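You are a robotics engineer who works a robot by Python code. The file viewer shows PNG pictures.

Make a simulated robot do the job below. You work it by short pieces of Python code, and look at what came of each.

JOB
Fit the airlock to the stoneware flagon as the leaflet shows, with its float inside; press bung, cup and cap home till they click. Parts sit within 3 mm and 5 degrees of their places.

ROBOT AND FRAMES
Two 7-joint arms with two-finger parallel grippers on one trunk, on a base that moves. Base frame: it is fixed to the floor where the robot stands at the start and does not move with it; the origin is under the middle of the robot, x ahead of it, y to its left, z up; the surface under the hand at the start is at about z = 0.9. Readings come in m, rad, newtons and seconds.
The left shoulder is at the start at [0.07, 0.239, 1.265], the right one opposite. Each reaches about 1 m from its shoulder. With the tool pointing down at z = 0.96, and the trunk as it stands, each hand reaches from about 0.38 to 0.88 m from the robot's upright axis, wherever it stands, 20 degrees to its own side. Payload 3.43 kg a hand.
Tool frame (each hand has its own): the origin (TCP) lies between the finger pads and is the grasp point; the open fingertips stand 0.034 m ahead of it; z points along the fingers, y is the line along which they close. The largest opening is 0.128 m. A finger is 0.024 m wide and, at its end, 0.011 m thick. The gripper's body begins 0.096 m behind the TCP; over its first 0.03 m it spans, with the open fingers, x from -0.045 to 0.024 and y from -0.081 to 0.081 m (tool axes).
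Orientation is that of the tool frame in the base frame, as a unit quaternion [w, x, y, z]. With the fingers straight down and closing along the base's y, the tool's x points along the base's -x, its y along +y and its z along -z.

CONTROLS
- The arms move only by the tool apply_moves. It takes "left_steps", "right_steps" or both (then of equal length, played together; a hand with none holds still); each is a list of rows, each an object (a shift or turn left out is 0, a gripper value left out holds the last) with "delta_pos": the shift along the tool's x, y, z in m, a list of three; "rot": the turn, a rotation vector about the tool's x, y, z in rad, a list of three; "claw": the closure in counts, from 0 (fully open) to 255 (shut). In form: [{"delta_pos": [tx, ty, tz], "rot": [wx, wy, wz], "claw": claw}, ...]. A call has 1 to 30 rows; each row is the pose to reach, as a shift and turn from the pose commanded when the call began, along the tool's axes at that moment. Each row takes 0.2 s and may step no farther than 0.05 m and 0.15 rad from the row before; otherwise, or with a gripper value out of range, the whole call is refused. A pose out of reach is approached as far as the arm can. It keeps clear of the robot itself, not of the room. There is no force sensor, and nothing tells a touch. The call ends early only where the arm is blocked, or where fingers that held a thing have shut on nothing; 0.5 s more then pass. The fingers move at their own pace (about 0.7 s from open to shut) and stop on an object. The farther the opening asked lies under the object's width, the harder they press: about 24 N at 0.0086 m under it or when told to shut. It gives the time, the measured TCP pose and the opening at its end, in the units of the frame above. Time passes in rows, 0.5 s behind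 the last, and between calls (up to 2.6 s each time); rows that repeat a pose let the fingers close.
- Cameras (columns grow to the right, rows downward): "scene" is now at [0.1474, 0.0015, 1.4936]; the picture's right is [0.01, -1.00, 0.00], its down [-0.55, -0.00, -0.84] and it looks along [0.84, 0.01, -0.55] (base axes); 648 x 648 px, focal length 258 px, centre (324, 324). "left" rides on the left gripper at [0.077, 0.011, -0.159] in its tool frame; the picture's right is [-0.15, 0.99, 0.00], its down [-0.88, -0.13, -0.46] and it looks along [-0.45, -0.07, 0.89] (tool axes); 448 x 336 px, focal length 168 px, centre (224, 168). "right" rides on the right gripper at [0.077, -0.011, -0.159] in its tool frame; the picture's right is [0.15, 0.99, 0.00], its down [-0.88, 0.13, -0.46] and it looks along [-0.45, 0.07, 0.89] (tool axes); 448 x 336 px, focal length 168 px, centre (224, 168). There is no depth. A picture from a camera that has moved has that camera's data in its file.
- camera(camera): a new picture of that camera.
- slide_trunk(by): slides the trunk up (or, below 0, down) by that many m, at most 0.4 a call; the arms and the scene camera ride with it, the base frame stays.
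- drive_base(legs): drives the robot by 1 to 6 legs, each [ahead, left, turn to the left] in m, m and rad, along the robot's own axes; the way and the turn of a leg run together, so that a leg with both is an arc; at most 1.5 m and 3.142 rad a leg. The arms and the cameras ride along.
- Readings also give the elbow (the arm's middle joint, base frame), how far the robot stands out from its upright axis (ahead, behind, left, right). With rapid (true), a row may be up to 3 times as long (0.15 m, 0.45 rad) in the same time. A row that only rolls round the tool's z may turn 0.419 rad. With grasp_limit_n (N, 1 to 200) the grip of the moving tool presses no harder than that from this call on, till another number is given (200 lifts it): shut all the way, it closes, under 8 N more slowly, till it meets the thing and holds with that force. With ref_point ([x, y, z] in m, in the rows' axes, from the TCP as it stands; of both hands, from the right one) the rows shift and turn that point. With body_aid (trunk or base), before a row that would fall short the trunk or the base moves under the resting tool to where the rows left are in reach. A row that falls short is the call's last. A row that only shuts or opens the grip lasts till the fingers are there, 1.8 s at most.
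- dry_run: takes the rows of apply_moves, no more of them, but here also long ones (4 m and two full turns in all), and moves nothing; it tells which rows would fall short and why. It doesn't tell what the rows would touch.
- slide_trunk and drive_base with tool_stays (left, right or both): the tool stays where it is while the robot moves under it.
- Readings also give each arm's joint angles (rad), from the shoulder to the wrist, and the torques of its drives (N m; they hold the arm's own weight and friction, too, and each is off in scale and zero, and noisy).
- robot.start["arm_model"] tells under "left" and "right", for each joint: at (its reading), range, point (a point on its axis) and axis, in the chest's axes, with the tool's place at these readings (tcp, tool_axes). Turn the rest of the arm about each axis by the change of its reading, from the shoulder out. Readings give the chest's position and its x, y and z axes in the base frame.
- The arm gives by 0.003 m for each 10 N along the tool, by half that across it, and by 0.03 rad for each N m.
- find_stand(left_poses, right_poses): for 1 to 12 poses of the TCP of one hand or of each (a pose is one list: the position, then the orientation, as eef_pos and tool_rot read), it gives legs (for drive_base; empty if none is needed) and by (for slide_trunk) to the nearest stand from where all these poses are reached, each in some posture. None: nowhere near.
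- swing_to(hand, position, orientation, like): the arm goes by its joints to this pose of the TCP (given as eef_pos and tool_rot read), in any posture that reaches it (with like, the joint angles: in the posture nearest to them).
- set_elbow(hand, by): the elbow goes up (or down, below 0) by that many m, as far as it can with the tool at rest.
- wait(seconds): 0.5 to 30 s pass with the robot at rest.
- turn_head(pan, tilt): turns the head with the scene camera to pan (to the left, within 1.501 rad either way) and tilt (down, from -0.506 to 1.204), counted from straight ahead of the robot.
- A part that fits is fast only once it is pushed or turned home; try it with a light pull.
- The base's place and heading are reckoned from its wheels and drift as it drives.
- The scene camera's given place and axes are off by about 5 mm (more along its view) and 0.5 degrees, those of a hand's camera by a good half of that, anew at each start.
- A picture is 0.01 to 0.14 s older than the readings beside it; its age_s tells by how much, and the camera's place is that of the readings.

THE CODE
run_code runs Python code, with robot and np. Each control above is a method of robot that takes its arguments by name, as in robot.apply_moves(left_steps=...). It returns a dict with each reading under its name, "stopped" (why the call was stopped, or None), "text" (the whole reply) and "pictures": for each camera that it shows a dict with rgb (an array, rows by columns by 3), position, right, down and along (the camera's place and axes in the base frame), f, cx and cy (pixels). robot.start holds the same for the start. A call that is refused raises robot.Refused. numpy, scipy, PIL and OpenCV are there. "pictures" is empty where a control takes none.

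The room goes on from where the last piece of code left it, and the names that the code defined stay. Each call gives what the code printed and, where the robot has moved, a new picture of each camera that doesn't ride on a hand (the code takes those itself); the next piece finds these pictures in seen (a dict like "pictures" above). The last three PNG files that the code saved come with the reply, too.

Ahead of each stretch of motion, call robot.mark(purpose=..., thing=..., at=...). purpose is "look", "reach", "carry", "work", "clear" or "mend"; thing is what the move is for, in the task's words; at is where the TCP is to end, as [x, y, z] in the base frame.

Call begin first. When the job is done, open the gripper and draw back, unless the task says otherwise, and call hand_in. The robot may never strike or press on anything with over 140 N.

Request:
begin()

```text
The code runs in /workdir/runs/start0.
time_s: 0.0
left_eef_pos: [0.5511, 0.3325, 1.3593]
left_tool_rot: [0.001, -0.001, 1.0, 0.0]
left_gripper_width: 0.128
left_joint angles: [-0.454, 2.478, 0.705, 1.583, 2.356, -1.585, 0.546]
left_joint torques: [18.31, 10.38, 7.36, -6.05, 0.02, 0.06, -0.03]
left_elbow: [0.2457, 0.4866, 1.5677]
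right_eef_pos: [0.5089, -0.117, 1.3469]
right_tool_rot: [0.0, 0.0, 1.0, -0.001]
right_gripper_width: 0.128
right_joint angles: [2.276, 0.508, -1.669, 1.719, -0.929, 1.723, -1.909]
right_joint torques: [20.65, -3.11, 7.58, -3.53, -0.11, -0.17, -0.07]
right_elbow: [0.3697, -0.4191, 1.5147]
trunk travel left (down, up): [-0.745, 0.195]
robot x, y, heading: [-0.0002, 0.0018, -0.004]
stands out: [0.604, 0.299, 0.576, 0.49]
chest position: [0.0053, 0.0004, 1.2631]
chest axes: [[1.0, 0.0, -0.0036], [0.0, 1.0, -0.0006], [0.0036, 0.0006, 1.0]]
head pan, tilt: [0.007, 0.576]
at 0 s; pictures: scene
```

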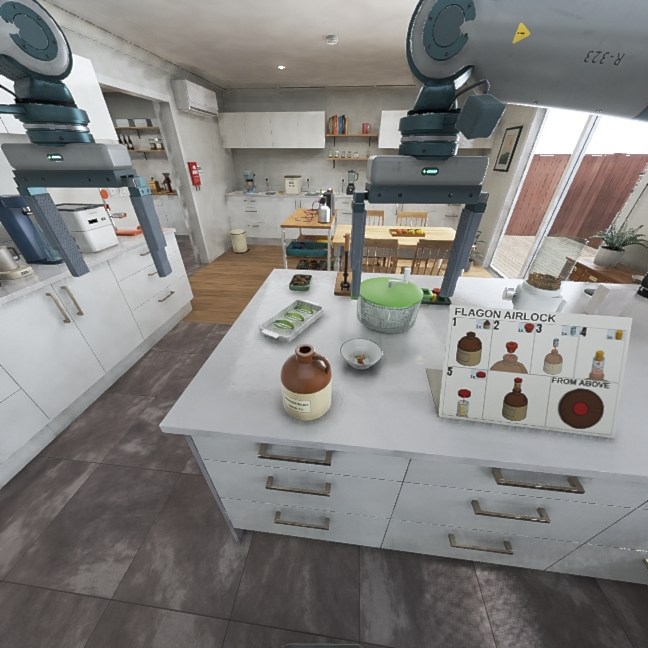

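```python
from PIL import Image
import cv2
print(robot.start.keys())
print(robot.start['arm_model'])
def crop(p,box,s,name):
    im=Image.fromarray(p['rgb']).crop(box); im=im.resize((int(im.width*s),int(im.height*s)),Image.BICUBIC); im.save(name)
S0=robot.camera(camera='scene')['pictures']['scene']
print({k:v for k,v in S0.items() if k!='rgb'})
crop(S0,(420,290,648,450),5,'a.png')
crop(S0,(240,260,440,430),5,'b.png')
L0=robot.camera(camera='left')['pictures']['left'];R0=robot.camera(camera='right')['pictures']['right']
Image.fromarray(np.hstack([L0['rgb'],R0['rgb']])).resize((1792,672),Image.BICUBIC).save('c.png')
```

```text
dict_keys(['stopped', 'text', 'time_s', 'left_eef_pos', 'left_tool_rot', 'left_gripper_width', 'left_joint angles', 'left_joint torques', 'left_elbow', 'right_eef_pos', 'right_tool_rot', 'right_gripper_width', 'right_joint angles', 'right_joint torques', 'right_elbow', 'trunk travel left (down, up)', 'robot x, y, heading', 'stands out', 'chest position', 'chest axes', 'head pan, tilt', 'pictures', 'arm_model'])
{'left': {'at': [-0.45309, 2.47854, 0.70581, 1.58249, 2.35567, -1.58458, 0.54681], 'range': [[-1.15192, 2.96706], [-0.40143, 2.56563], [-2.56563, 2.56563], [0.03491, 2.51327], [-2.86234, 2.86234], [-2.00713, 2.00713], [-3.00197, 3.00197]], 'point': [[0.0654, 0.1625, 0.0007], [0.0654, 0.2387, 0.0007], [0.1094, 0.3177, 0.092], [0.2402, 0.4855, 0.3059], [0.3437, 0.4496, 0.3313], [0.5394, 0.3309, 0.3359], [0.5399, 0.331, 0.2809]], 'axis': [[0.0, -1.0, -0.0006], [0.9007, 0.0003, -0.4345], [-0.3425, -0.6151, -0.7102], [0.3807, 0.6003, -0.7034], [-0.8549, 0.5184, -0.0203], [-0.5184, -0.8551, -0.0056], [-0.0085, -0.0014, 1.0]], 'slides': [False, False, False, False, False, False, False], 'tcp': [0.5414, 0.3312, 0.0999], 'tool_axes': [[-1.0, -0.0018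, -0.0085], [-0.0018, 1.0, 0.0014], [0.0085, 0.0014, -1.0]]}, 'right': {'at': [2.27556, 0.50772, -1.66906, 1.71863, -0.92799, 1.72247, -1.90991], 'range': [[-1.15192, 2.96706], [-0.40143, 2.56563], [-2.56563, 2.56563], [0.03491, 2.51327], [-2.86234, 2.86234], [-2.00713, 2.00713], [-3.00197, 3.00197]], 'point': [[0.0654, -0.164, 0.0005], [0.0654, -0.2402, 0.0005], [0.1507, -0.3027, 0.0735], [0.3638, -0.4202, 0.2517], [0.4227, -0.3314, 0.2879], [0.498, -0.1182, 0.3232], [0.4984, -0.1181, 0.2682]], 'axis': [[0.0, -1.0, -0.0006], [0.6506, 0.0004, -0.7594], [0.6636, -0.4865, 0.5682], [-0.6112, 0.0853, 0.7869], [0.3288, 0.9317, 0.1544], [-0.9426, 0.3338, -0.0065], [0.0073, 0.001, -1.0]], 'slides': [False, False, False, False, False, False, False], 'tcp': [0.4997, -0.1179, 0.0872], 'tool_axes': [[-1.0, 0.0011, -0.0073], [0.0011, 1.0, 0.001], [0.0073, 0.001, -1.0]]}}
{'position': array([0.1474, 0.0015, 1.4936]), 'right': array([ 7.3e-03, -1.0e+00,  6.0e-04]), 'down': array([-0.548 , -0.0044, -0.8365]), 'along': array([ 0.8364,  0.0058, -0.548 ]), 'f': 258.1, 'cx': 324.0, 'cy': 324.0, 'age_s': 0.031}
at 0 s; pictures: a.png, b.png, c.png
```

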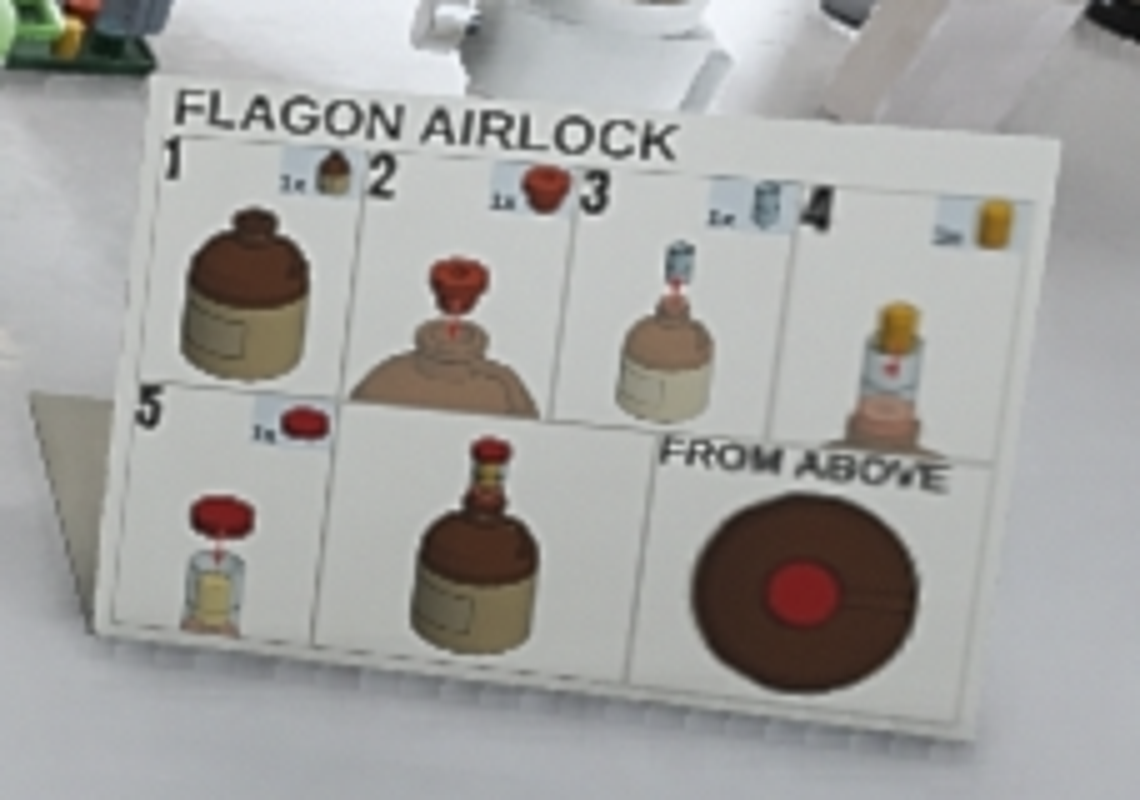

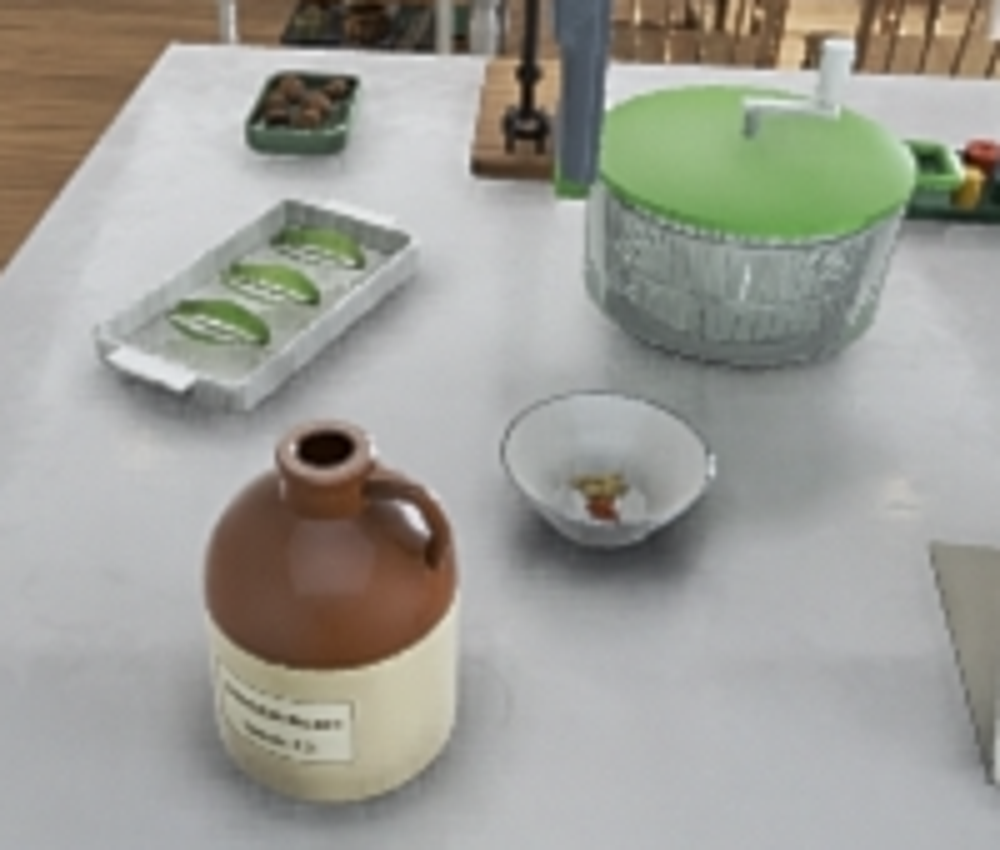

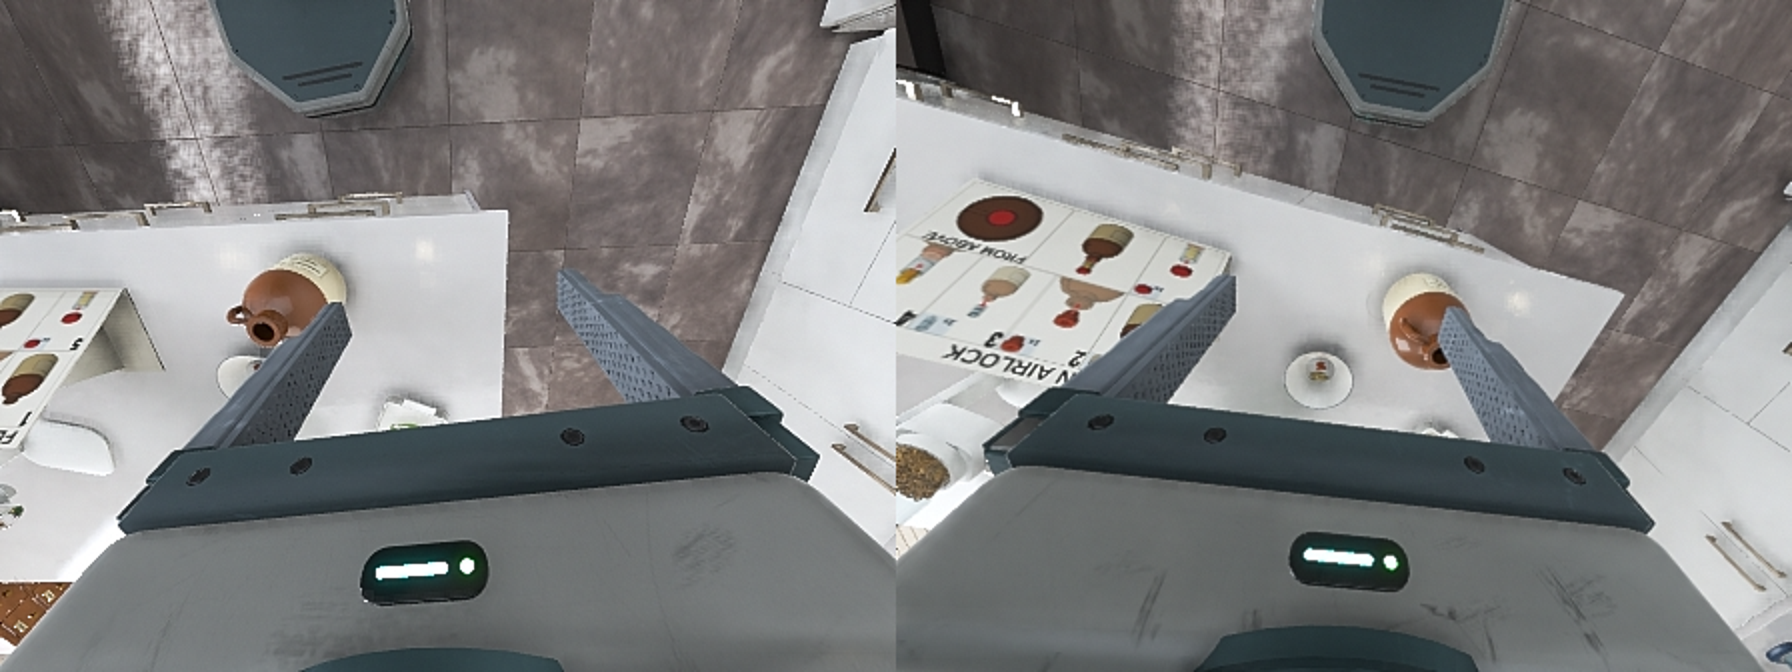

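```python
crop(S0,(390,250,510,330),10,'a.png')
crop(S0,(480,230,648,340),7,'b.png')
crop(S0,(0,150,330,330),4,'c.png')
```

```text
at 0 s; pictures: a.png, b.png, c.png
```

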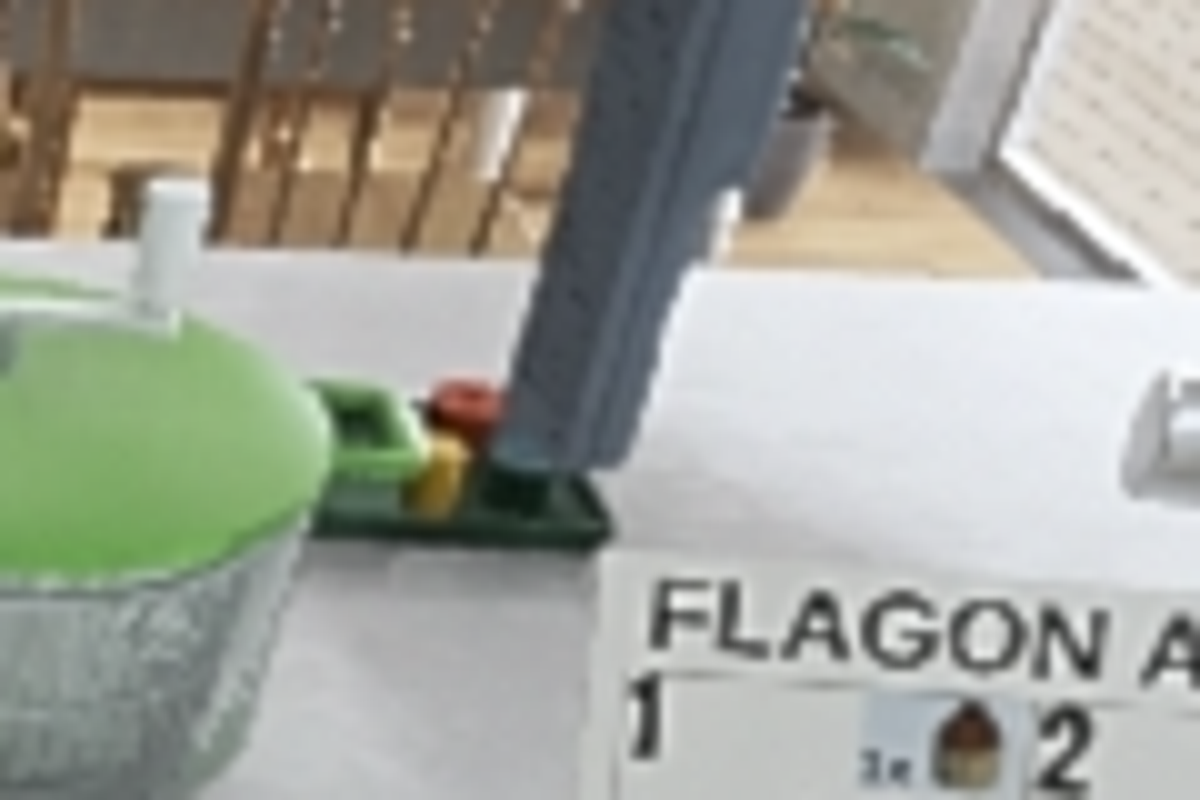

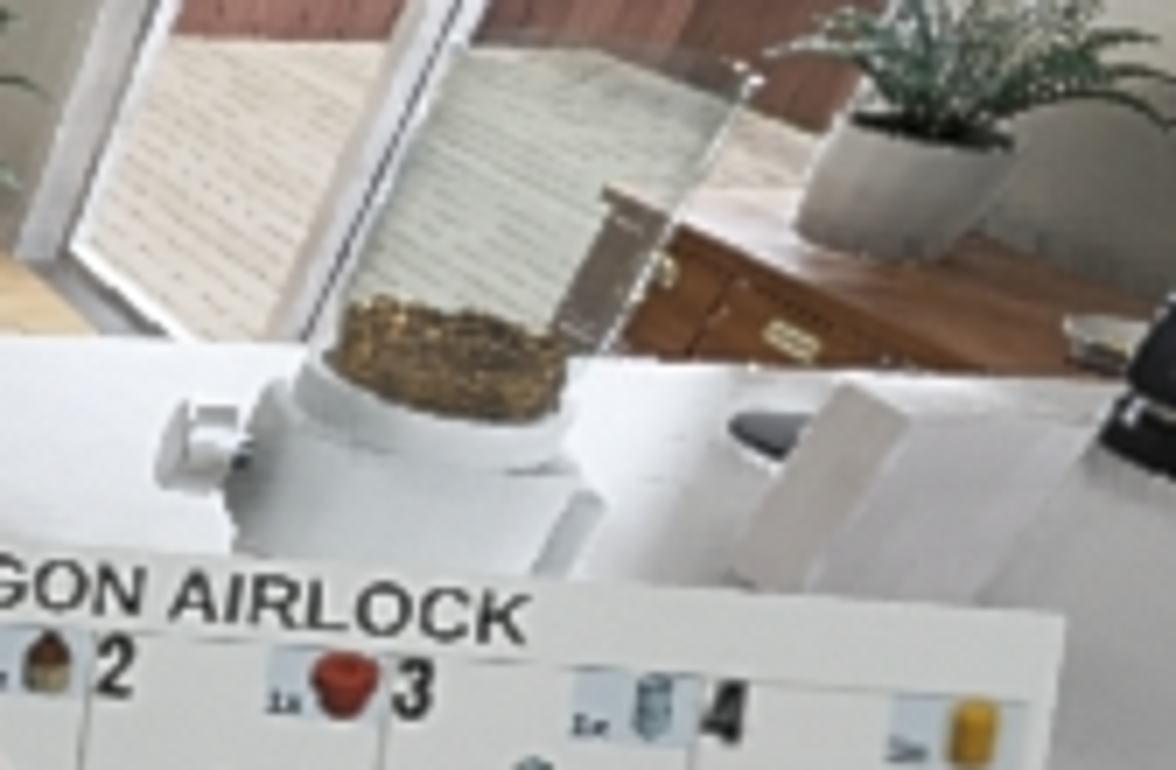

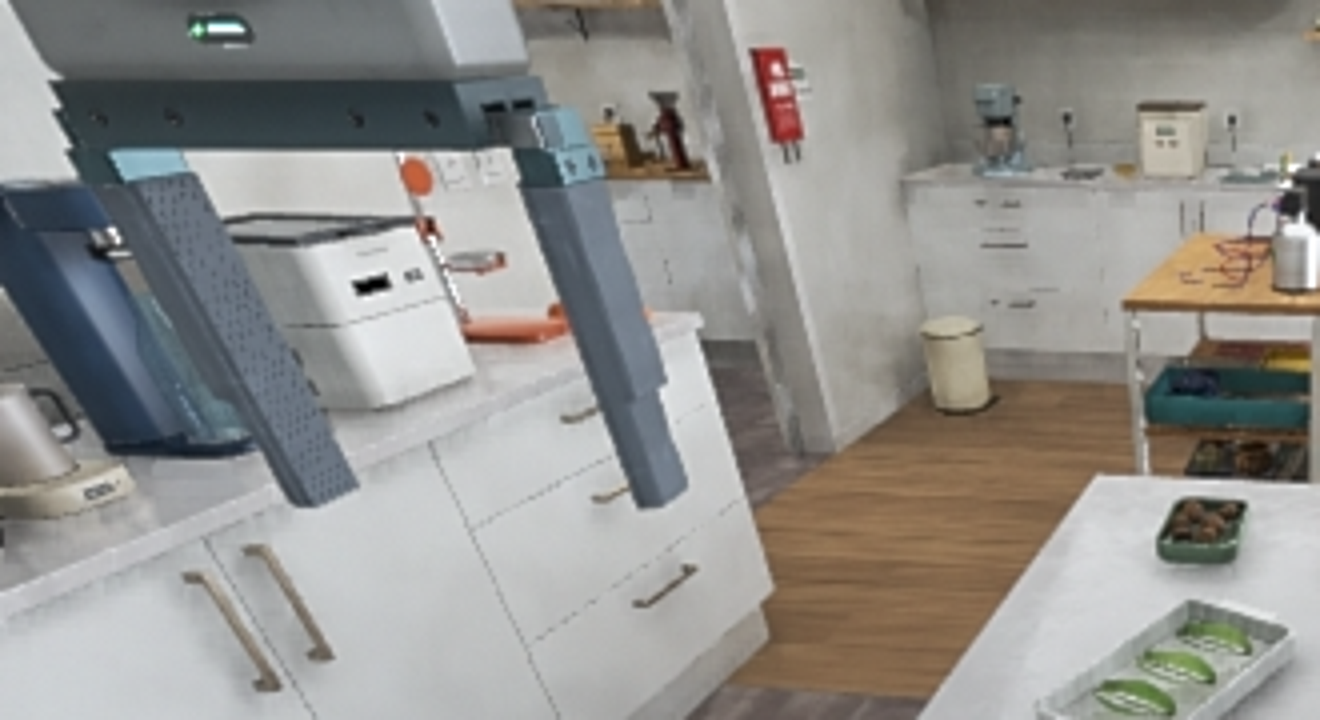

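```python
from scipy.spatial.transform import Rotation as Rot
np.set_printoptions(precision=4,suppress=True)
def ray(p,u,v):
    d=np.array(p['right'])*(u-p['cx'])/p['f']+np.array(p['down'])*(v-p['cy'])/p['f']+np.array(p['along'])
    return d/np.linalg.norm(d)
def onz(p,u,v,z):
    d=ray(p,u,v);o=np.array(p['position']);return o+d*(z-o[2])/d[2]
def proj(p,X):
    X=np.asarray(X,float)-np.array(p['position']);z=X@np.array(p['along'])
    return np.stack([p['cx']+p['f']*(X@np.array(p['right']))/z,p['cy']+p['f']*(X@np.array(p['down']))/z],-1)
def tri(obs):
    A=np.zeros((3,3));b=np.zeros(3)
    for p,u,v in obs:
        d=ray(p,u,v);M=np.eye(3)-np.outer(d,d);A+=M;b+=M@np.array(p['position'])
    X=np.linalg.solve(A,b)
    return X,[proj(p,X)-[u,v] for p,u,v in obs]
def avg(cam,n=6):
    ps=[robot.camera(camera=cam)['pictures'][cam] for i in range(n)]
    p=dict(ps[-1]);p['rgbf']=np.mean([q['rgb'].astype(float) for q in ps],0);p['rgb']=p['rgbf'].round().astype(np.uint8);return p
from PIL import ImageDraw
def gcrop(p,box,s,name=None,step=10,curves=()):
    im=Image.fromarray(p['rgb']).crop(box); im=im.resize((int(im.width*s),int(im.height*s)),Image.BICUBIC)
    d=ImageDraw.Draw(im)
    for u in range((box[0]//step+1)*step,box[2],step):
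        x=(u-box[0])*s;d.line([(x,0),(x,8)],fill=(255,0,255));d.text((x+2,8),str(u),fill=(255,0,255))
    for v in range((box[1]//step+1)*step,box[3],step):
        y=(v-box[1])*s;d.line([(0,y),(8,y)],fill=(255,0,255));d.text((10,y-5),str(v),fill=(255,0,255))
    for c in curves:
        uv=(proj(p,c)-box[:2])*s
        for x,y in np.atleast_2d(uv): d.ellipse([x-1,y-1,x+1,y+1],fill=(0,255,255))
    if name: im.save(name)
    return im
S0=avg('scene');L0=avg('left');R0=avg('right')
print('corner',tri([(S0,160,427),(L0,508/2,210/2),(R0,(1623-896)/2,293/2)]))
print('mouth',tri([(S0,240+326/5,260+447/5),(L0,264/2,331/2)]))
for n,(u,v) in dict(nl=(160,427),nr=(648,476),fl=(274,269),fr=(640,284),tray=(435,300),trayc=(451,304),spin=(388,322)).items(): print(n,onz(S0,u,v,0.9))
for u,v in [(190,315),(0,470)]: print(onz(S0,u,v,0))
for u,v in [(305/2,115/2),(378/2,105/2),(411/2,40/2),(228/2,45/2)]: print('base',onz(L0,u,v,0.25))
gcrop(S0,(430,300,640,445),6,'a.png');gcrop(S0,(270,335,345,425),10,'b.png');gcrop(S0,(180,170,520,300),4,'c.png',20)
```

```text
corner (array([0.568 , 0.4381, 0.8895]), [array([ 0.6192, -0.2277]), array([0.2116, 1.2262]), array([ 0.7904, -1.2524])])
mouth (array([0.6484, 0.0521, 1.0889]), [array([-0.1938,  0.2673]), array([-0.1638,  0.2264])])
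nl [0.5599 0.4318 0.9   ]
nr [ 0.4459 -0.7133  0.9   ]
fl [1.6749 0.3232 0.9   ]
fr [ 1.4697 -1.7295  0.9   ]
tray [ 1.2722 -0.5339  0.9   ]
trayc [ 1.2322 -0.5958  0.9   ]
spin [ 1.0711 -0.264   0.9   ]
[2.5978 1.5123 0.    ]
[0.9034 1.841  0.    ]
base [ 0.2768 -0.0845  0.25  ]
base [0.2847 0.1505 0.25  ]
base [0.1449 0.2835 0.25  ]
base [ 0.0781 -0.2495  0.25  ]
at 0 s; pictures: a.png, b.png, c.png
```

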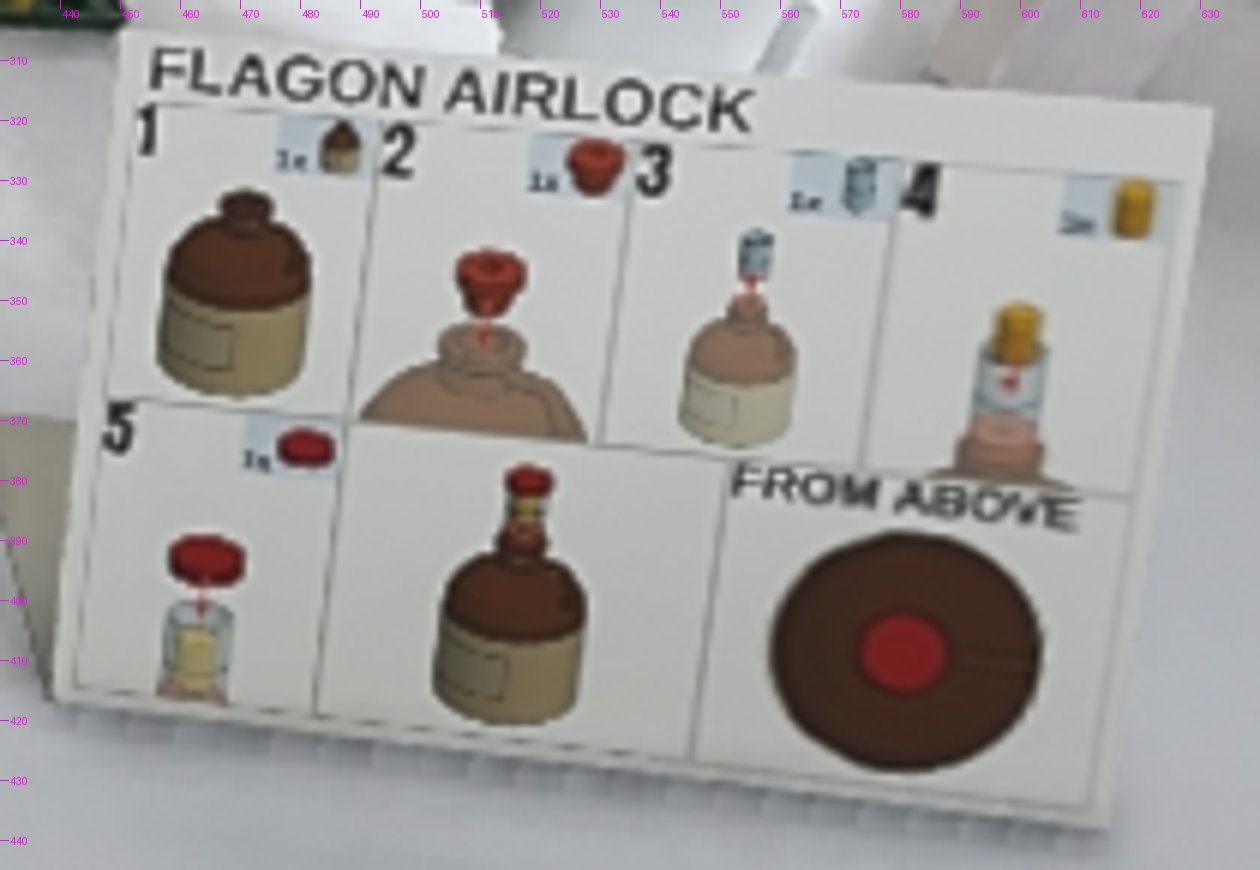

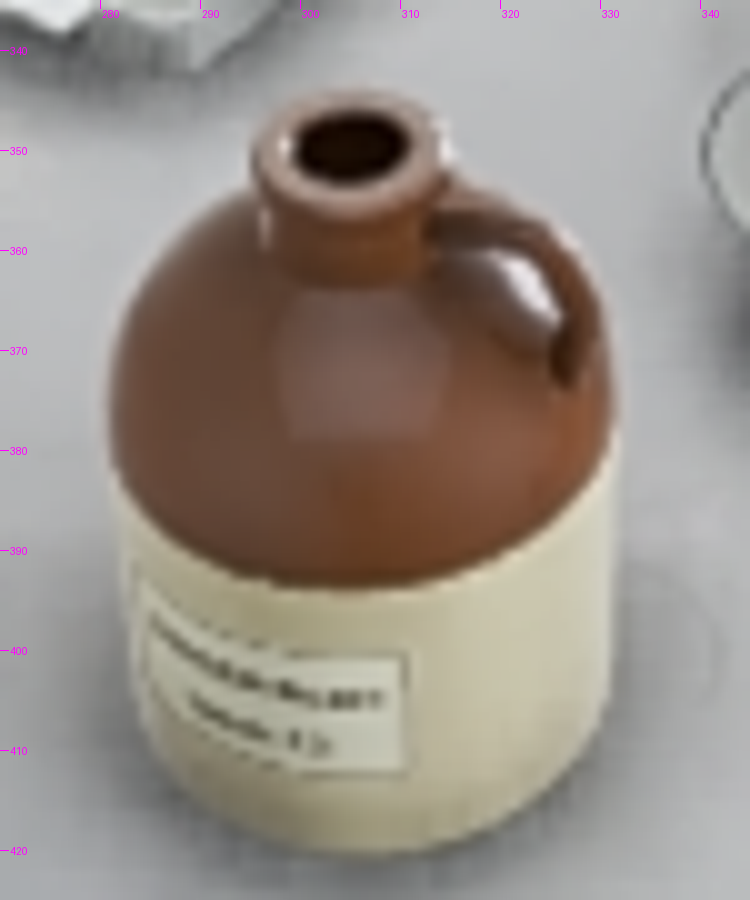

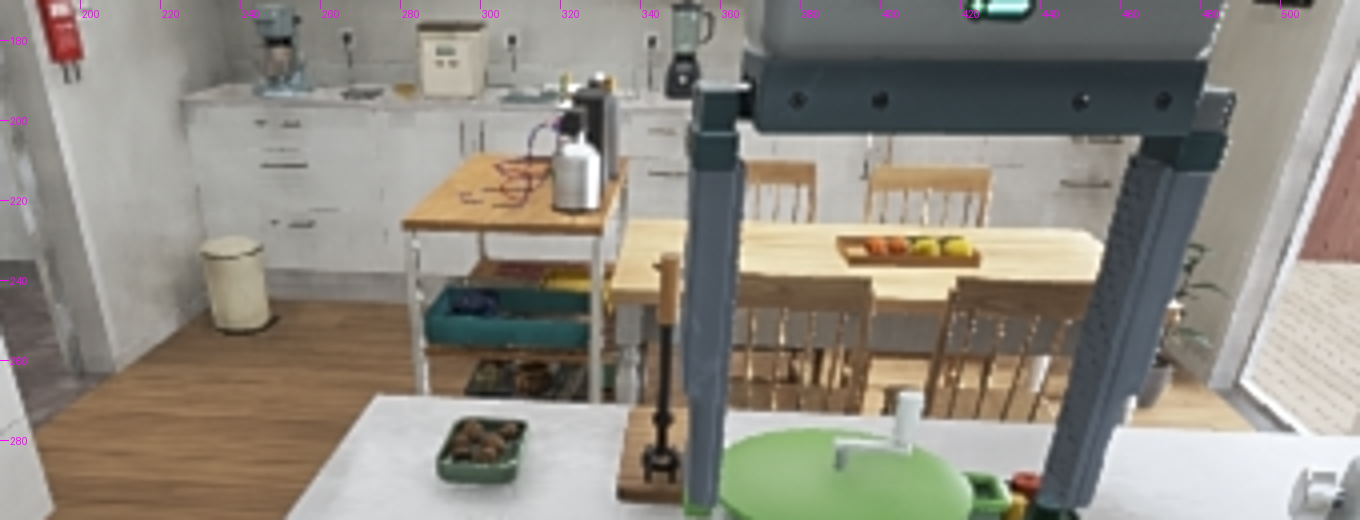

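```python
def q2R(q): return Rot.from_quat([q[1],q[2],q[3],q[0]]).as_matrix()
def R2q(R):
    q=Rot.from_matrix(R).as_quat();return [q[3],q[0],q[1],q[2]]
def Rdown(yaw,tilt=0):
    # yaw: heading of the hand, tilt: fingers lean forward along heading
    return Rot.from_euler('z',yaw).as_matrix()@Rot.from_euler('y',-tilt).as_matrix()@np.diag([-1.,1,-1])
for yaw,tilt in [(0,0),(np.pi,0),(0,1.0),(-1.5,0.8)]:
    try:
        r=robot.find_stand(right_poses=[[1.28,-0.54,0.95]+R2q(Rdown(yaw,tilt))]);print(yaw,tilt,r['text'])
    except Exception as e: print(e)
r=robot.find_stand(right_poses=[[1.28,-0.54,0.95]+R2q(Rdown(0,0.5)),[0.65,0.05,1.2]+R2q(Rdown(0,0.5))]);print(r['text'])
```

```text
0 0 legs: None
by: None
3.141592653589793 0 legs: None
by: None
0 1.0 legs: None
by: None
-1.5 0.8 legs: None
by: None
legs: None
by: None
at 0 s; pictures: scene
```

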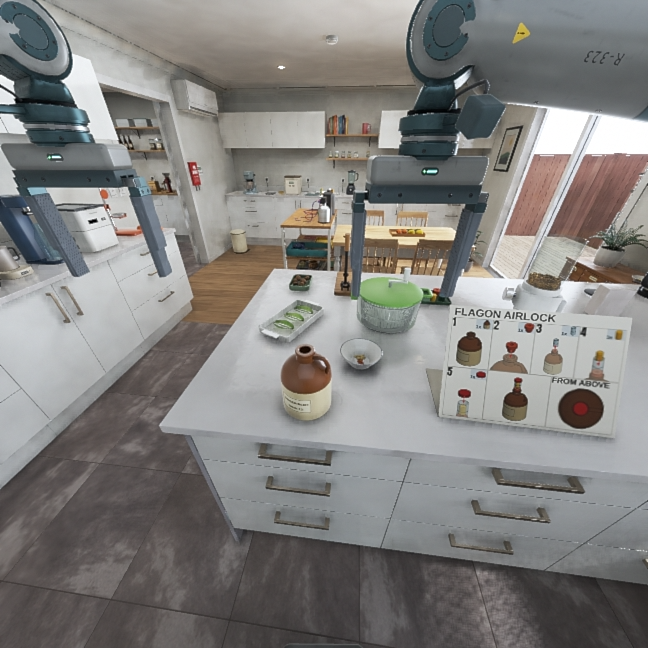

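```python
def wrap(a): return (a+np.pi)%(2*np.pi)-np.pi
def R2(a): return np.array([[np.cos(a),-np.sin(a)],[np.sin(a),np.cos(a)]])
def Vm(t):
    if abs(t)<1e-6: return np.eye(2)
    return np.array([[np.sin(t),-(1-np.cos(t))],[1-np.cos(t),np.sin(t)]])/t
def leg(a,b):
    t=wrap(b[2]-a[2]);d=R2(-a[2])@(np.array(b[:2])-np.array(a[:2]));v=np.linalg.solve(Vm(t),d);return [float(v[0]),float(v[1]),float(t)]
def legs(ps): return [leg(a,b) for a,b in zip(ps[:-1],ps[1:])]
def trace(a,ls):
    out=[];a=np.array(a,float)
    for l in ls:
        for s in np.linspace(0,1,20):
            p=np.r_[a[:2]+R2(a[2])@Vm(l[2]*s)@(np.array(l[:2])*s),a[2]+l[2]*s];out.append(p)
        a=p
    return np.array(out)
ia=-0.098;A0=np.array([0.565,0.436])
def isl(u,v,h=0): return list(A0+R2(ia)@[u,v])+[ia+h]
def clear(tr):
    q=(tr[:,:2]-A0)@R2(ia);dx=np.maximum(np.maximum(-q[:,0],q[:,0]-1.14),0);dy=np.maximum(q[:,1],0);return np.hypot(dx,dy)
ps=[robot.start['robot x, y, heading'],isl(-0.52,-0.12),isl(0.10,0.50,-np.pi/2),isl(1.10,0.50,-np.pi/2)]
ls=legs(ps);print(ps,ls,clear(trace(ps[0],ls)).min())
robot.mark(purpose='reach',thing='bung and cup on the tray',at=[1.28,-0.54,1.35])
st=robot.drive_base(legs=ls);print(st['text'])
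```

```text
[[-0.0002, 0.0018, -0.004], [np.float64(0.035753856978177345), np.float64(0.3674542481511473), -0.098], [np.float64(0.7134417891851427), np.float64(0.9238165999876528), -1.6687963267948966], [np.float64(1.7086436311556839), np.float64(0.8259733900114754), -1.6687963267948966]] [[0.01727318418934778, 0.3671468260820123, -0.09399999999999986], [3.28404984146032e-17, 0.9738937226128358, -1.5707963267948966], [-1.876551331342669e-17, 1.0000000000000002, 0.0]] 0.4639111076793677
time_s: 12.1
left_eef_pos: [2.0098, 0.2513, 1.36]
left_tool_rot: [0.0, 0.741, 0.671, 0.0]
left_gripper_width: 0.128
left_joint angles: [-0.454, 2.478, 0.707, 1.581, 2.356, -1.585, 0.546]
left_joint torques: [18.45, 8.96, 6.84, -5.48, 0.03, -0.1, -0.04]
left_elbow: [2.1968, 0.5385, 1.5703]
right_eef_pos: [1.5685, 0.3408, 1.3474]
right_tool_rot: [-0.001, 0.743, 0.67, 0.0]
right_gripper_width: 0.128
right_joint angles: [2.276, 0.506, -1.669, 1.717, -0.927, 1.724, -1.911]
right_joint torques: [20.86, -3.71, 7.82, -4.17, -0.02, -0.24, 0.02]
right_elbow: [1.2817, 0.5087, 1.5159]
trunk travel left (down, up): [-0.745, 0.195]
robot x, y, heading: [1.7331, 0.8327, -1.671]
stands out: [0.605, 0.299, 0.574, 0.491]
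chest position: [1.7352, 0.8303, 1.2649]
chest axes: [[-0.1014, -0.9948, -0.0036], [0.9948, -0.1014, 0.0005], [-0.0008, -0.0036, 1.0]]
head pan, tilt: [0.007, 0.576]
cut short: leg 2
at 12 s; pictures: scene
```

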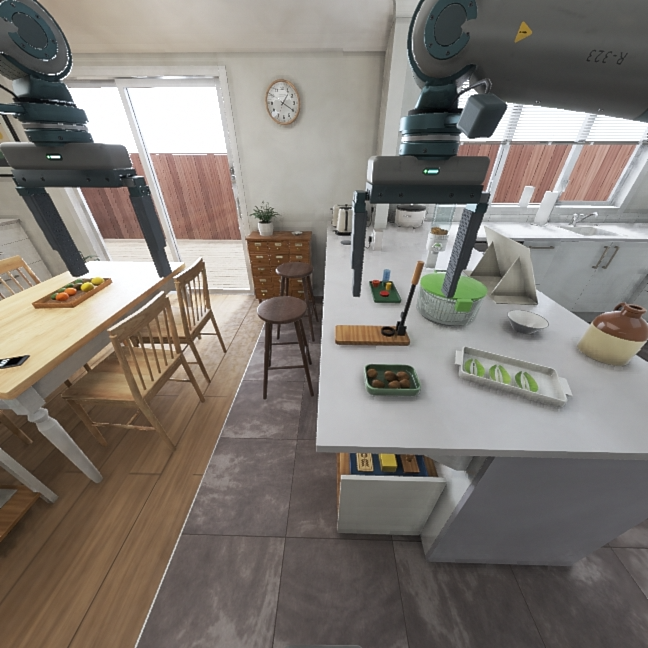

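```python
print(st['stopped'],st.get('cut short'))
S1=avg('scene');L1=avg('left');R1=avg('right')
def toisl(X): return np.r_[(np.array(X[:2])-A0)@R2(ia),X[2]]
for n,(u,v,z) in dict(cornerB=(317,446,0.89),edge=(327,232,0.89),stoolleg1=(265,398,0),stoolleg2=(312,395,0),seat=(282,309,0.65),chairleg=(176,448,0),chairleg2=(204,400,0),chairtop=(108,331,0.85),chairtop2=(163,292,0.85),tableleg=(100,482,0),trolley=(54,500,0),box1=(337,532,0),box2=(420,535,0),cab=(428,560,0),tray=(385,292,0.89),tray1=(375,302,0.89),tray2=(401,302,0.89),nut=(420,262,1.15),flag=(634,308,1.089)).items():
    X=onz(S1,u,v,z);print(n,X,toisl(X))
print(toisl(st['robot x, y, heading']))
gcrop(S1,(350,250,440,320),12,'a.png');gcrop(S1,(150,230,480,580),3,'b.png',20)
Image.fromarray(np.hstack([L1['rgb'],R1['rgb']])).resize((1792,672),Image.BICUBIC).save('c.png')
```

```text
None leg 2
cornerB [1.7044 0.3181 0.89  ] [ 1.1455 -0.0058  0.89  ]
edge [ 1.459  -1.7916  0.89  ] [ 1.1076 -2.1294  0.89  ]
stoolleg1 [ 2.0325 -0.6358  0.    ] [ 1.5653 -0.9231  0.    ]
stoolleg2 [ 1.6872 -0.6314  0.    ] [ 1.2212 -0.9525  0.    ]
seat [ 1.8575 -0.7989  0.65  ] [ 1.4071 -1.1026  0.65  ]
chairleg [ 2.5353 -0.2951  0.    ] [ 2.0324 -0.5348  0.    ]
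chairleg2 [ 2.4733 -0.6592  0.    ] [ 2.0063 -0.9032  0.    ]
chairtop [ 2.5748 -0.3247  0.85  ] [ 2.0746 -0.5604  0.85  ]
chairtop2 [ 2.4986 -0.703   0.85  ] [ 2.0357 -0.9443  0.85  ]
tableleg [ 2.8737 -0.1309  0.    ] [ 2.3531 -0.3383  0.    ]
trolley [ 3.0556 -0.0599  0.    ] [ 2.5271 -0.2498  0.    ]
box1 [1.6157 0.2129 0.    ] [ 1.0675 -0.1192  0.    ]
box2 [ 1.2292  0.2611 -0.    ] [ 0.6781 -0.109  -0.    ]
cab [1.2302 0.3509 0.    ] [ 0.6703 -0.0196  0.    ]
tray [ 1.2866 -0.5051  0.89  ] [ 0.8102 -0.866   0.89  ]
tray1 [ 1.3676 -0.402   0.89  ] [ 0.8807 -0.7554  0.89  ]
tray2 [ 1.2406 -0.3898  0.89  ] [ 0.7532 -0.7557  0.89  ]
nut [ 1.2652 -0.2314  1.15  ] [ 0.7621 -0.5957  1.15  ]
flag [0.6812 0.074  1.089 ] [ 0.151  -0.3489  1.089 ]
[ 1.1237  0.5091 -1.671 ]
at 12 s; pictures: a.png, b.png, c.png
```

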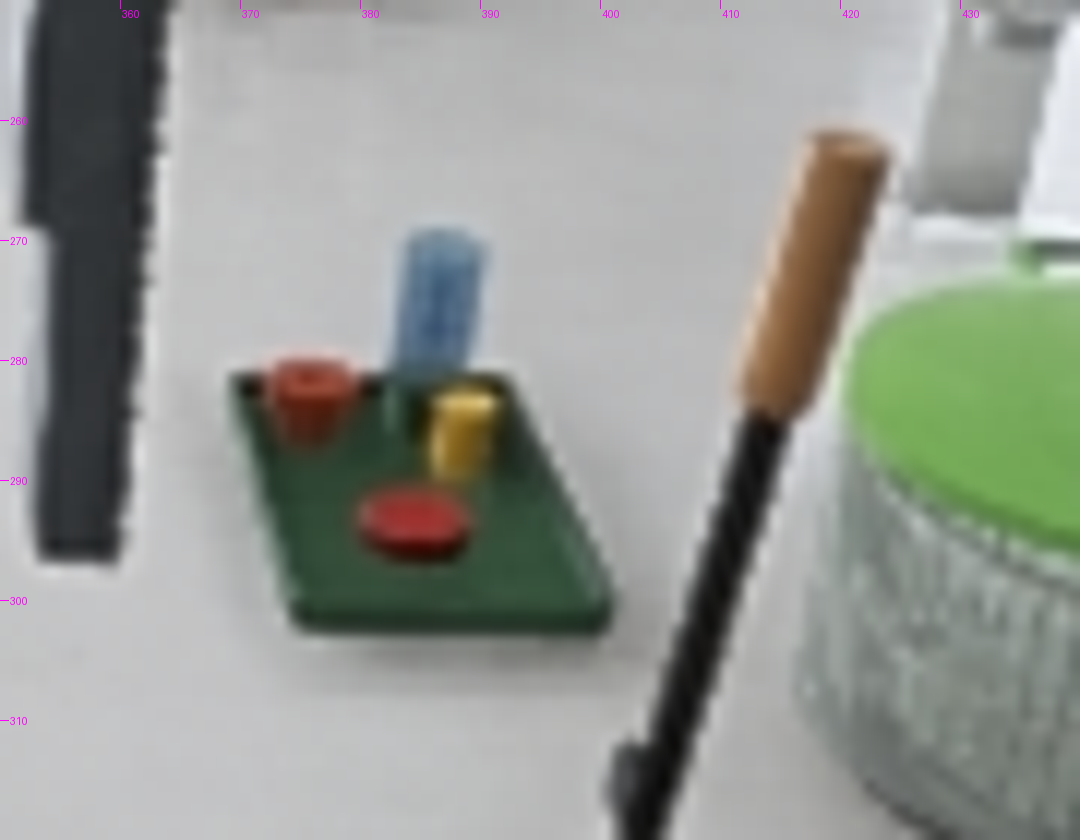

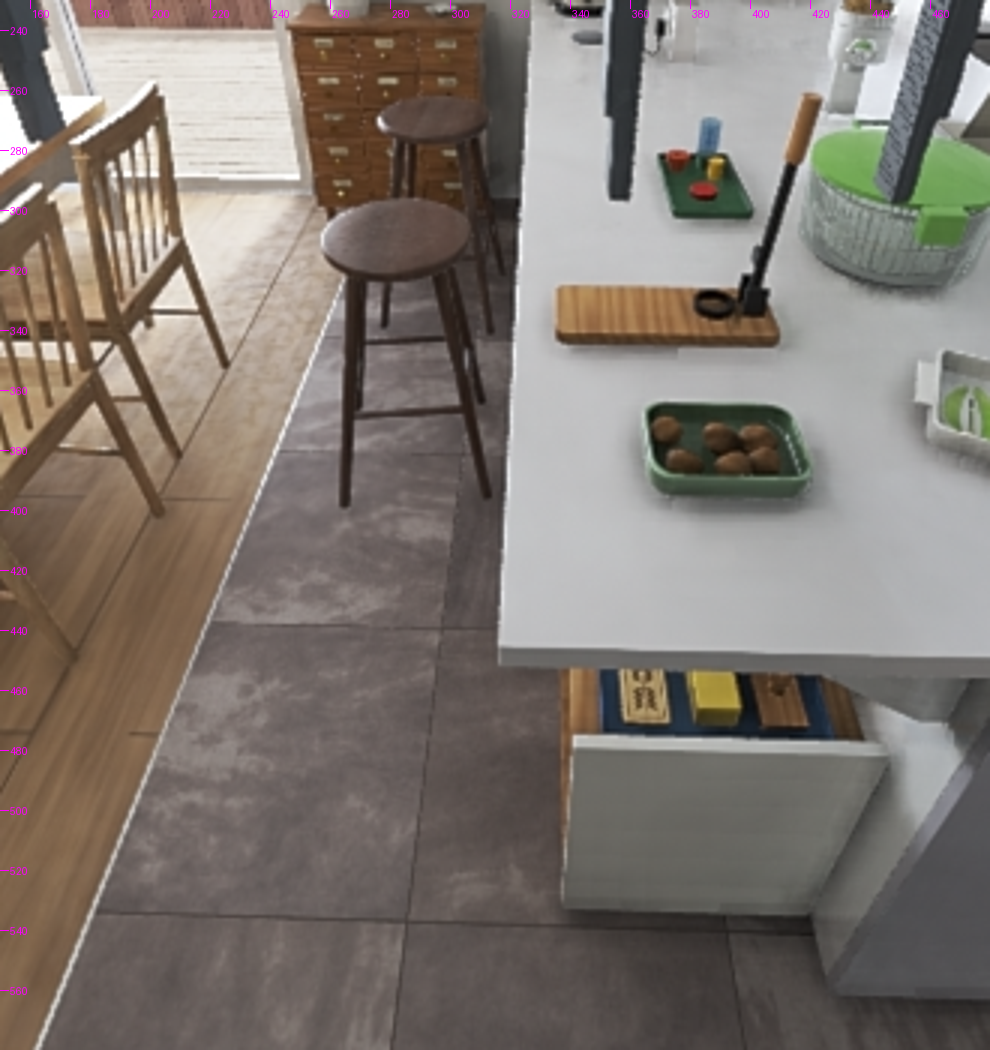

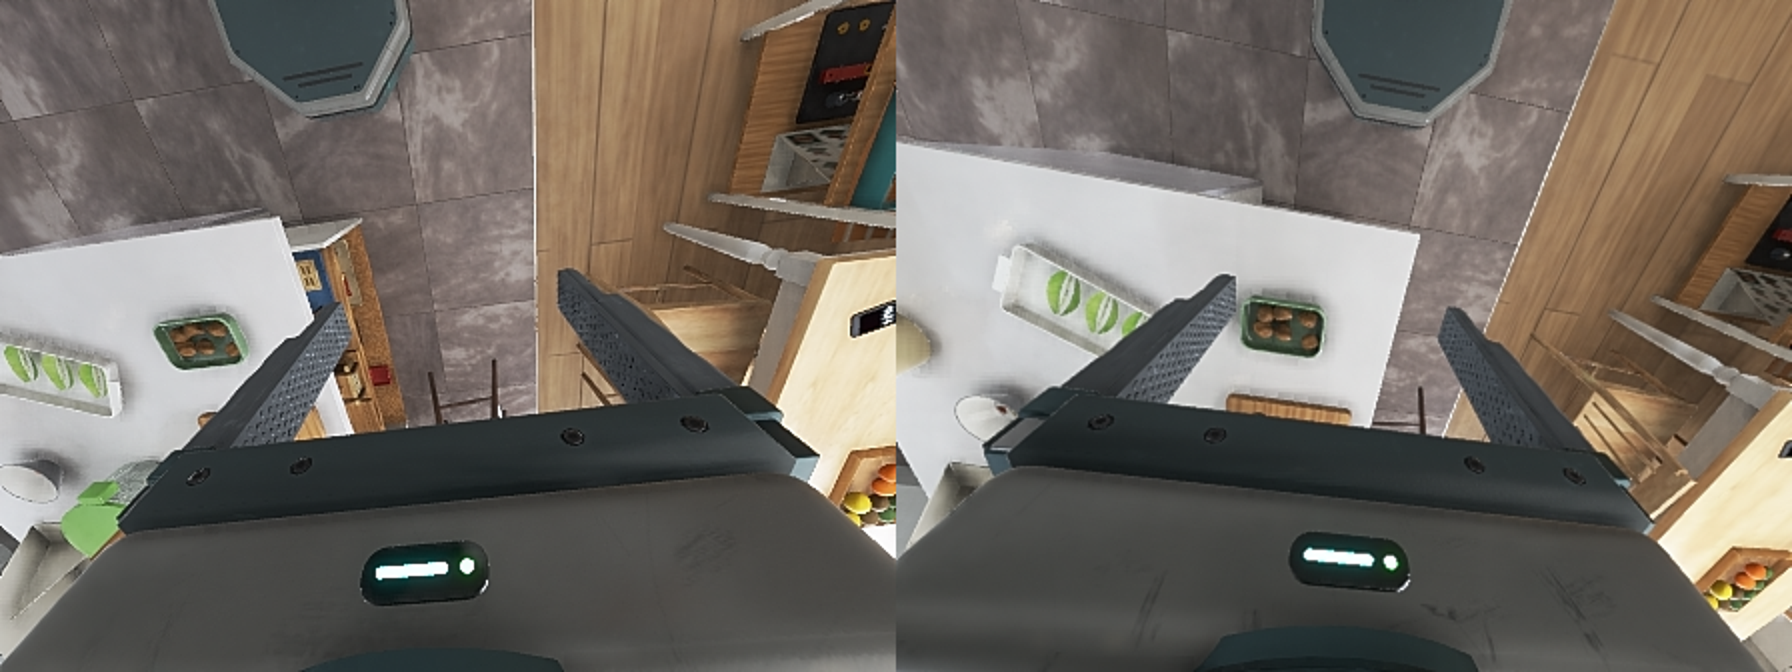

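```python
def side(ims,name):
    W=sum(i.width for i in ims);H=max(i.height for i in ims);o=Image.new('RGB',(W,H));x=0
    for i in ims:o.paste(i,(x,0));x+=i.width
    o.save(name)
side([gcrop(L1,(95,0,220,75),7),gcrop(R1,(195,0,320,75),7)],'a.png')
side([gcrop(L1,(200,165,270,220),8),gcrop(R1,(230,180,290,225),8),gcrop(S1,(250,290,330,410),6)],'b.png')
AM=robot.start['arm_model']
def fk(h,q,all=False):
    m=AM[h];R=np.eye(3);t=np.zeros(3);pts=[]
    for i in range(7):
        a=np.array(m['axis'][i]);a=a/np.linalg.norm(a);p=np.array(m['point'][i]);pts.append(R@p+t)
        Ri=Rot.from_rotvec(a*(q[i]-m['at'][i])).as_matrix();t=t+R@(p-Ri@p);R=R@Ri
    P=R@np.array(m['tcp'])+t;RR=R@np.array(m['tool_axes']).T
    return (P,RR,pts) if all else (P,RR)
for h in ['left','right']:
    P,RR=fk(h,st[h+'_joint angles']);C=np.array(st['chest axes']).T;print(C@P+st['chest position'],st[h+'_eef_pos'])
for n,(u,v,z) in dict(bung=(376,281.5,0.925),cup=(387,270.3,0.975),fl=(388.7,283.5,0.93),cap=(384.6,293,0.905)).items():
    X=onz(S1,u,v,z);print(n,X,toisl(X))
```

```text
[2.0097 0.2575 1.3632] [2.0098, 0.2513, 1.36]
[1.5676 0.3449 1.3506] [1.5685, 0.3408, 1.3474]
bung [ 1.323  -0.5645  0.925 ] [ 0.8522 -0.9215  0.925 ]
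cup [ 1.2608 -0.5924  0.975 ] [ 0.7931 -0.9554  0.975 ]
fl [ 1.267  -0.5221  0.93  ] [ 0.7924 -0.8848  0.93  ]
cap [ 1.3028 -0.4645  0.905 ] [ 0.8224 -0.824   0.905 ]
at 12 s; pictures: a.png, b.png
```

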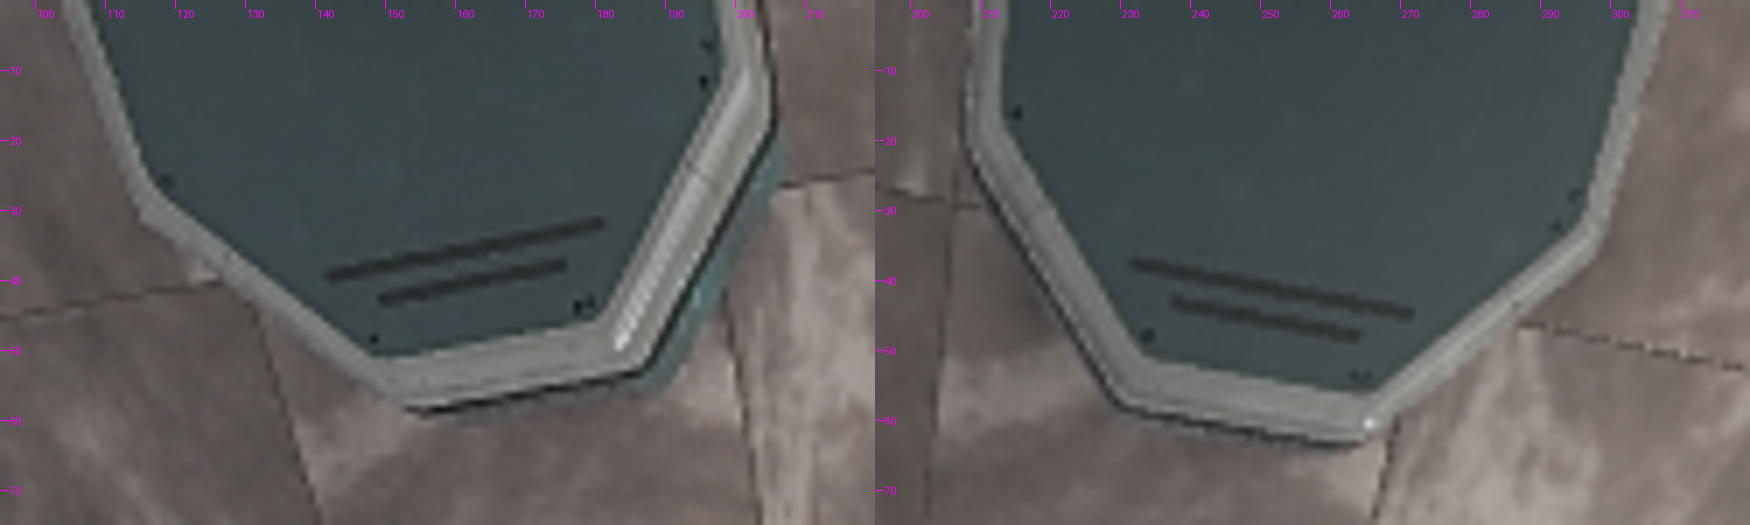

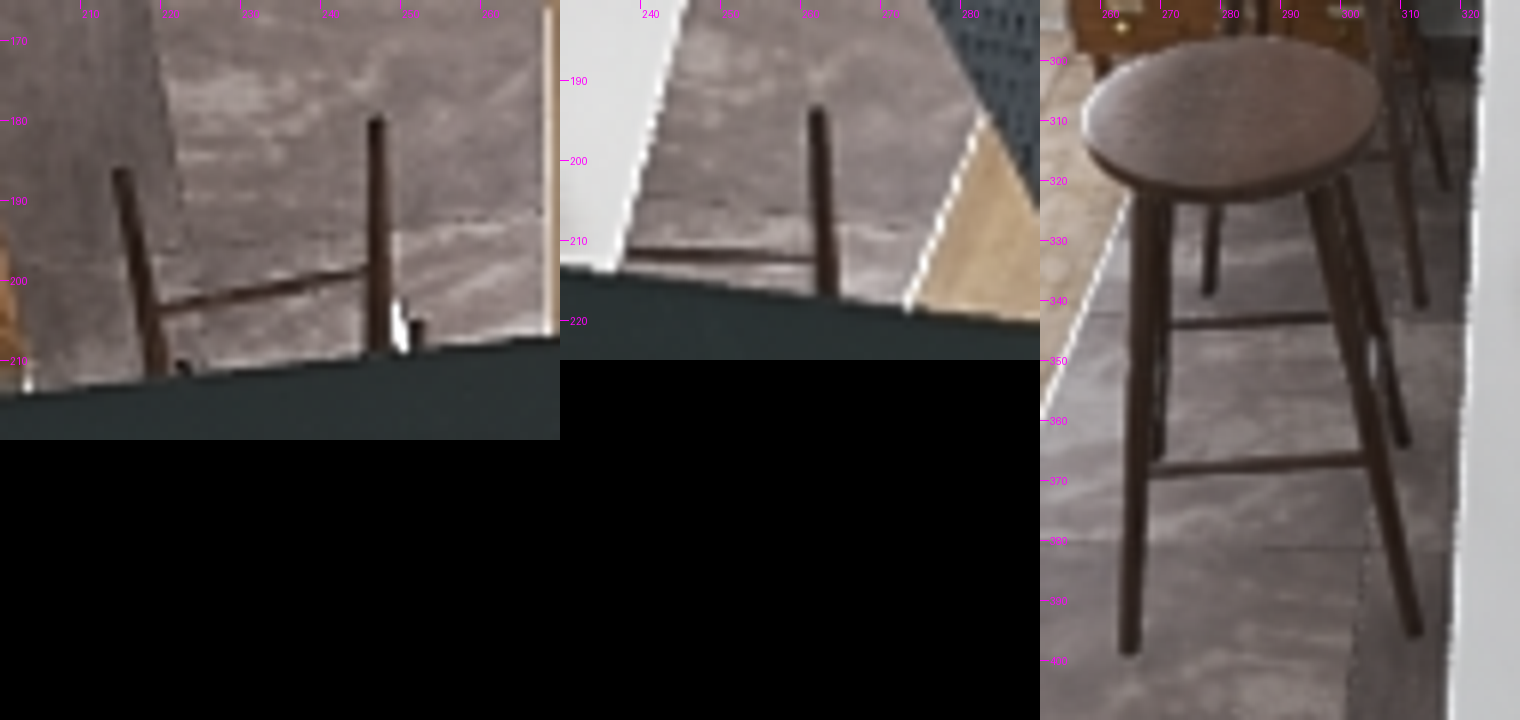

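```python
bp=st['robot x, y, heading']
def torob(X,bp): return np.r_[(np.array(X[:2])-bp[:2])@R2(bp[2]),X[2]]
for a,b in [((153,58),(230,57.5)),((187,52.5),(265,63)),((205,17),(298,36)),((115,31),(208,22))]:
    X,e=tri([(L1,*a),(R1,*b)]);print(torob(X,bp),e)
print(toisl(onz(L1,215,186,0)),toisl(onz(L1,247,179.5,0)),toisl(onz(R1,262,193,0)))
X,e=tri([(L1,361/2,219/2),(S1,150+573/3,230+737/3)]);print('shelf',toisl(X),e)
X,e=tri([(L1,279/2,217/2),(S1,150+499/3,230+649/3),(R1,(1419-896)/2,235/2)]);print('corner',toisl(X),e)
```

```text
[ 0.2716 -0.1062  0.1689] [array([0.3689, 1.6907]), array([ 0.4273, -1.6588])]
[0.2733 0.1305 0.1803] [array([0.1521, 1.0544]), array([ 0.3391, -0.9757])]
[0.1177 0.2865 0.2192] [array([-0.0066, -0.1419]), array([-0.0526,  0.138 ])]
[ 0.1213 -0.2625  0.2391] [array([0.929 , 2.8579]), array([ 0.5232, -2.9376])]
[ 1.2255 -0.9357  0.    ] [ 1.5722 -0.9066  0.    ] [ 1.5589 -0.9265  0.    ]
shelf [ 1.1252 -0.1053  0.4651] [array([-8.9767,  7.3077]), array([-16.064 ,  11.2866])]
corner [ 1.1491 -0.0113  0.876 ] [array([-0.0842,  2.0598]), array([-0.6245,  0.8332]), array([ 0.5131, -1.409 ])]
at 12 s; pictures: none, as the robot has not moved
```

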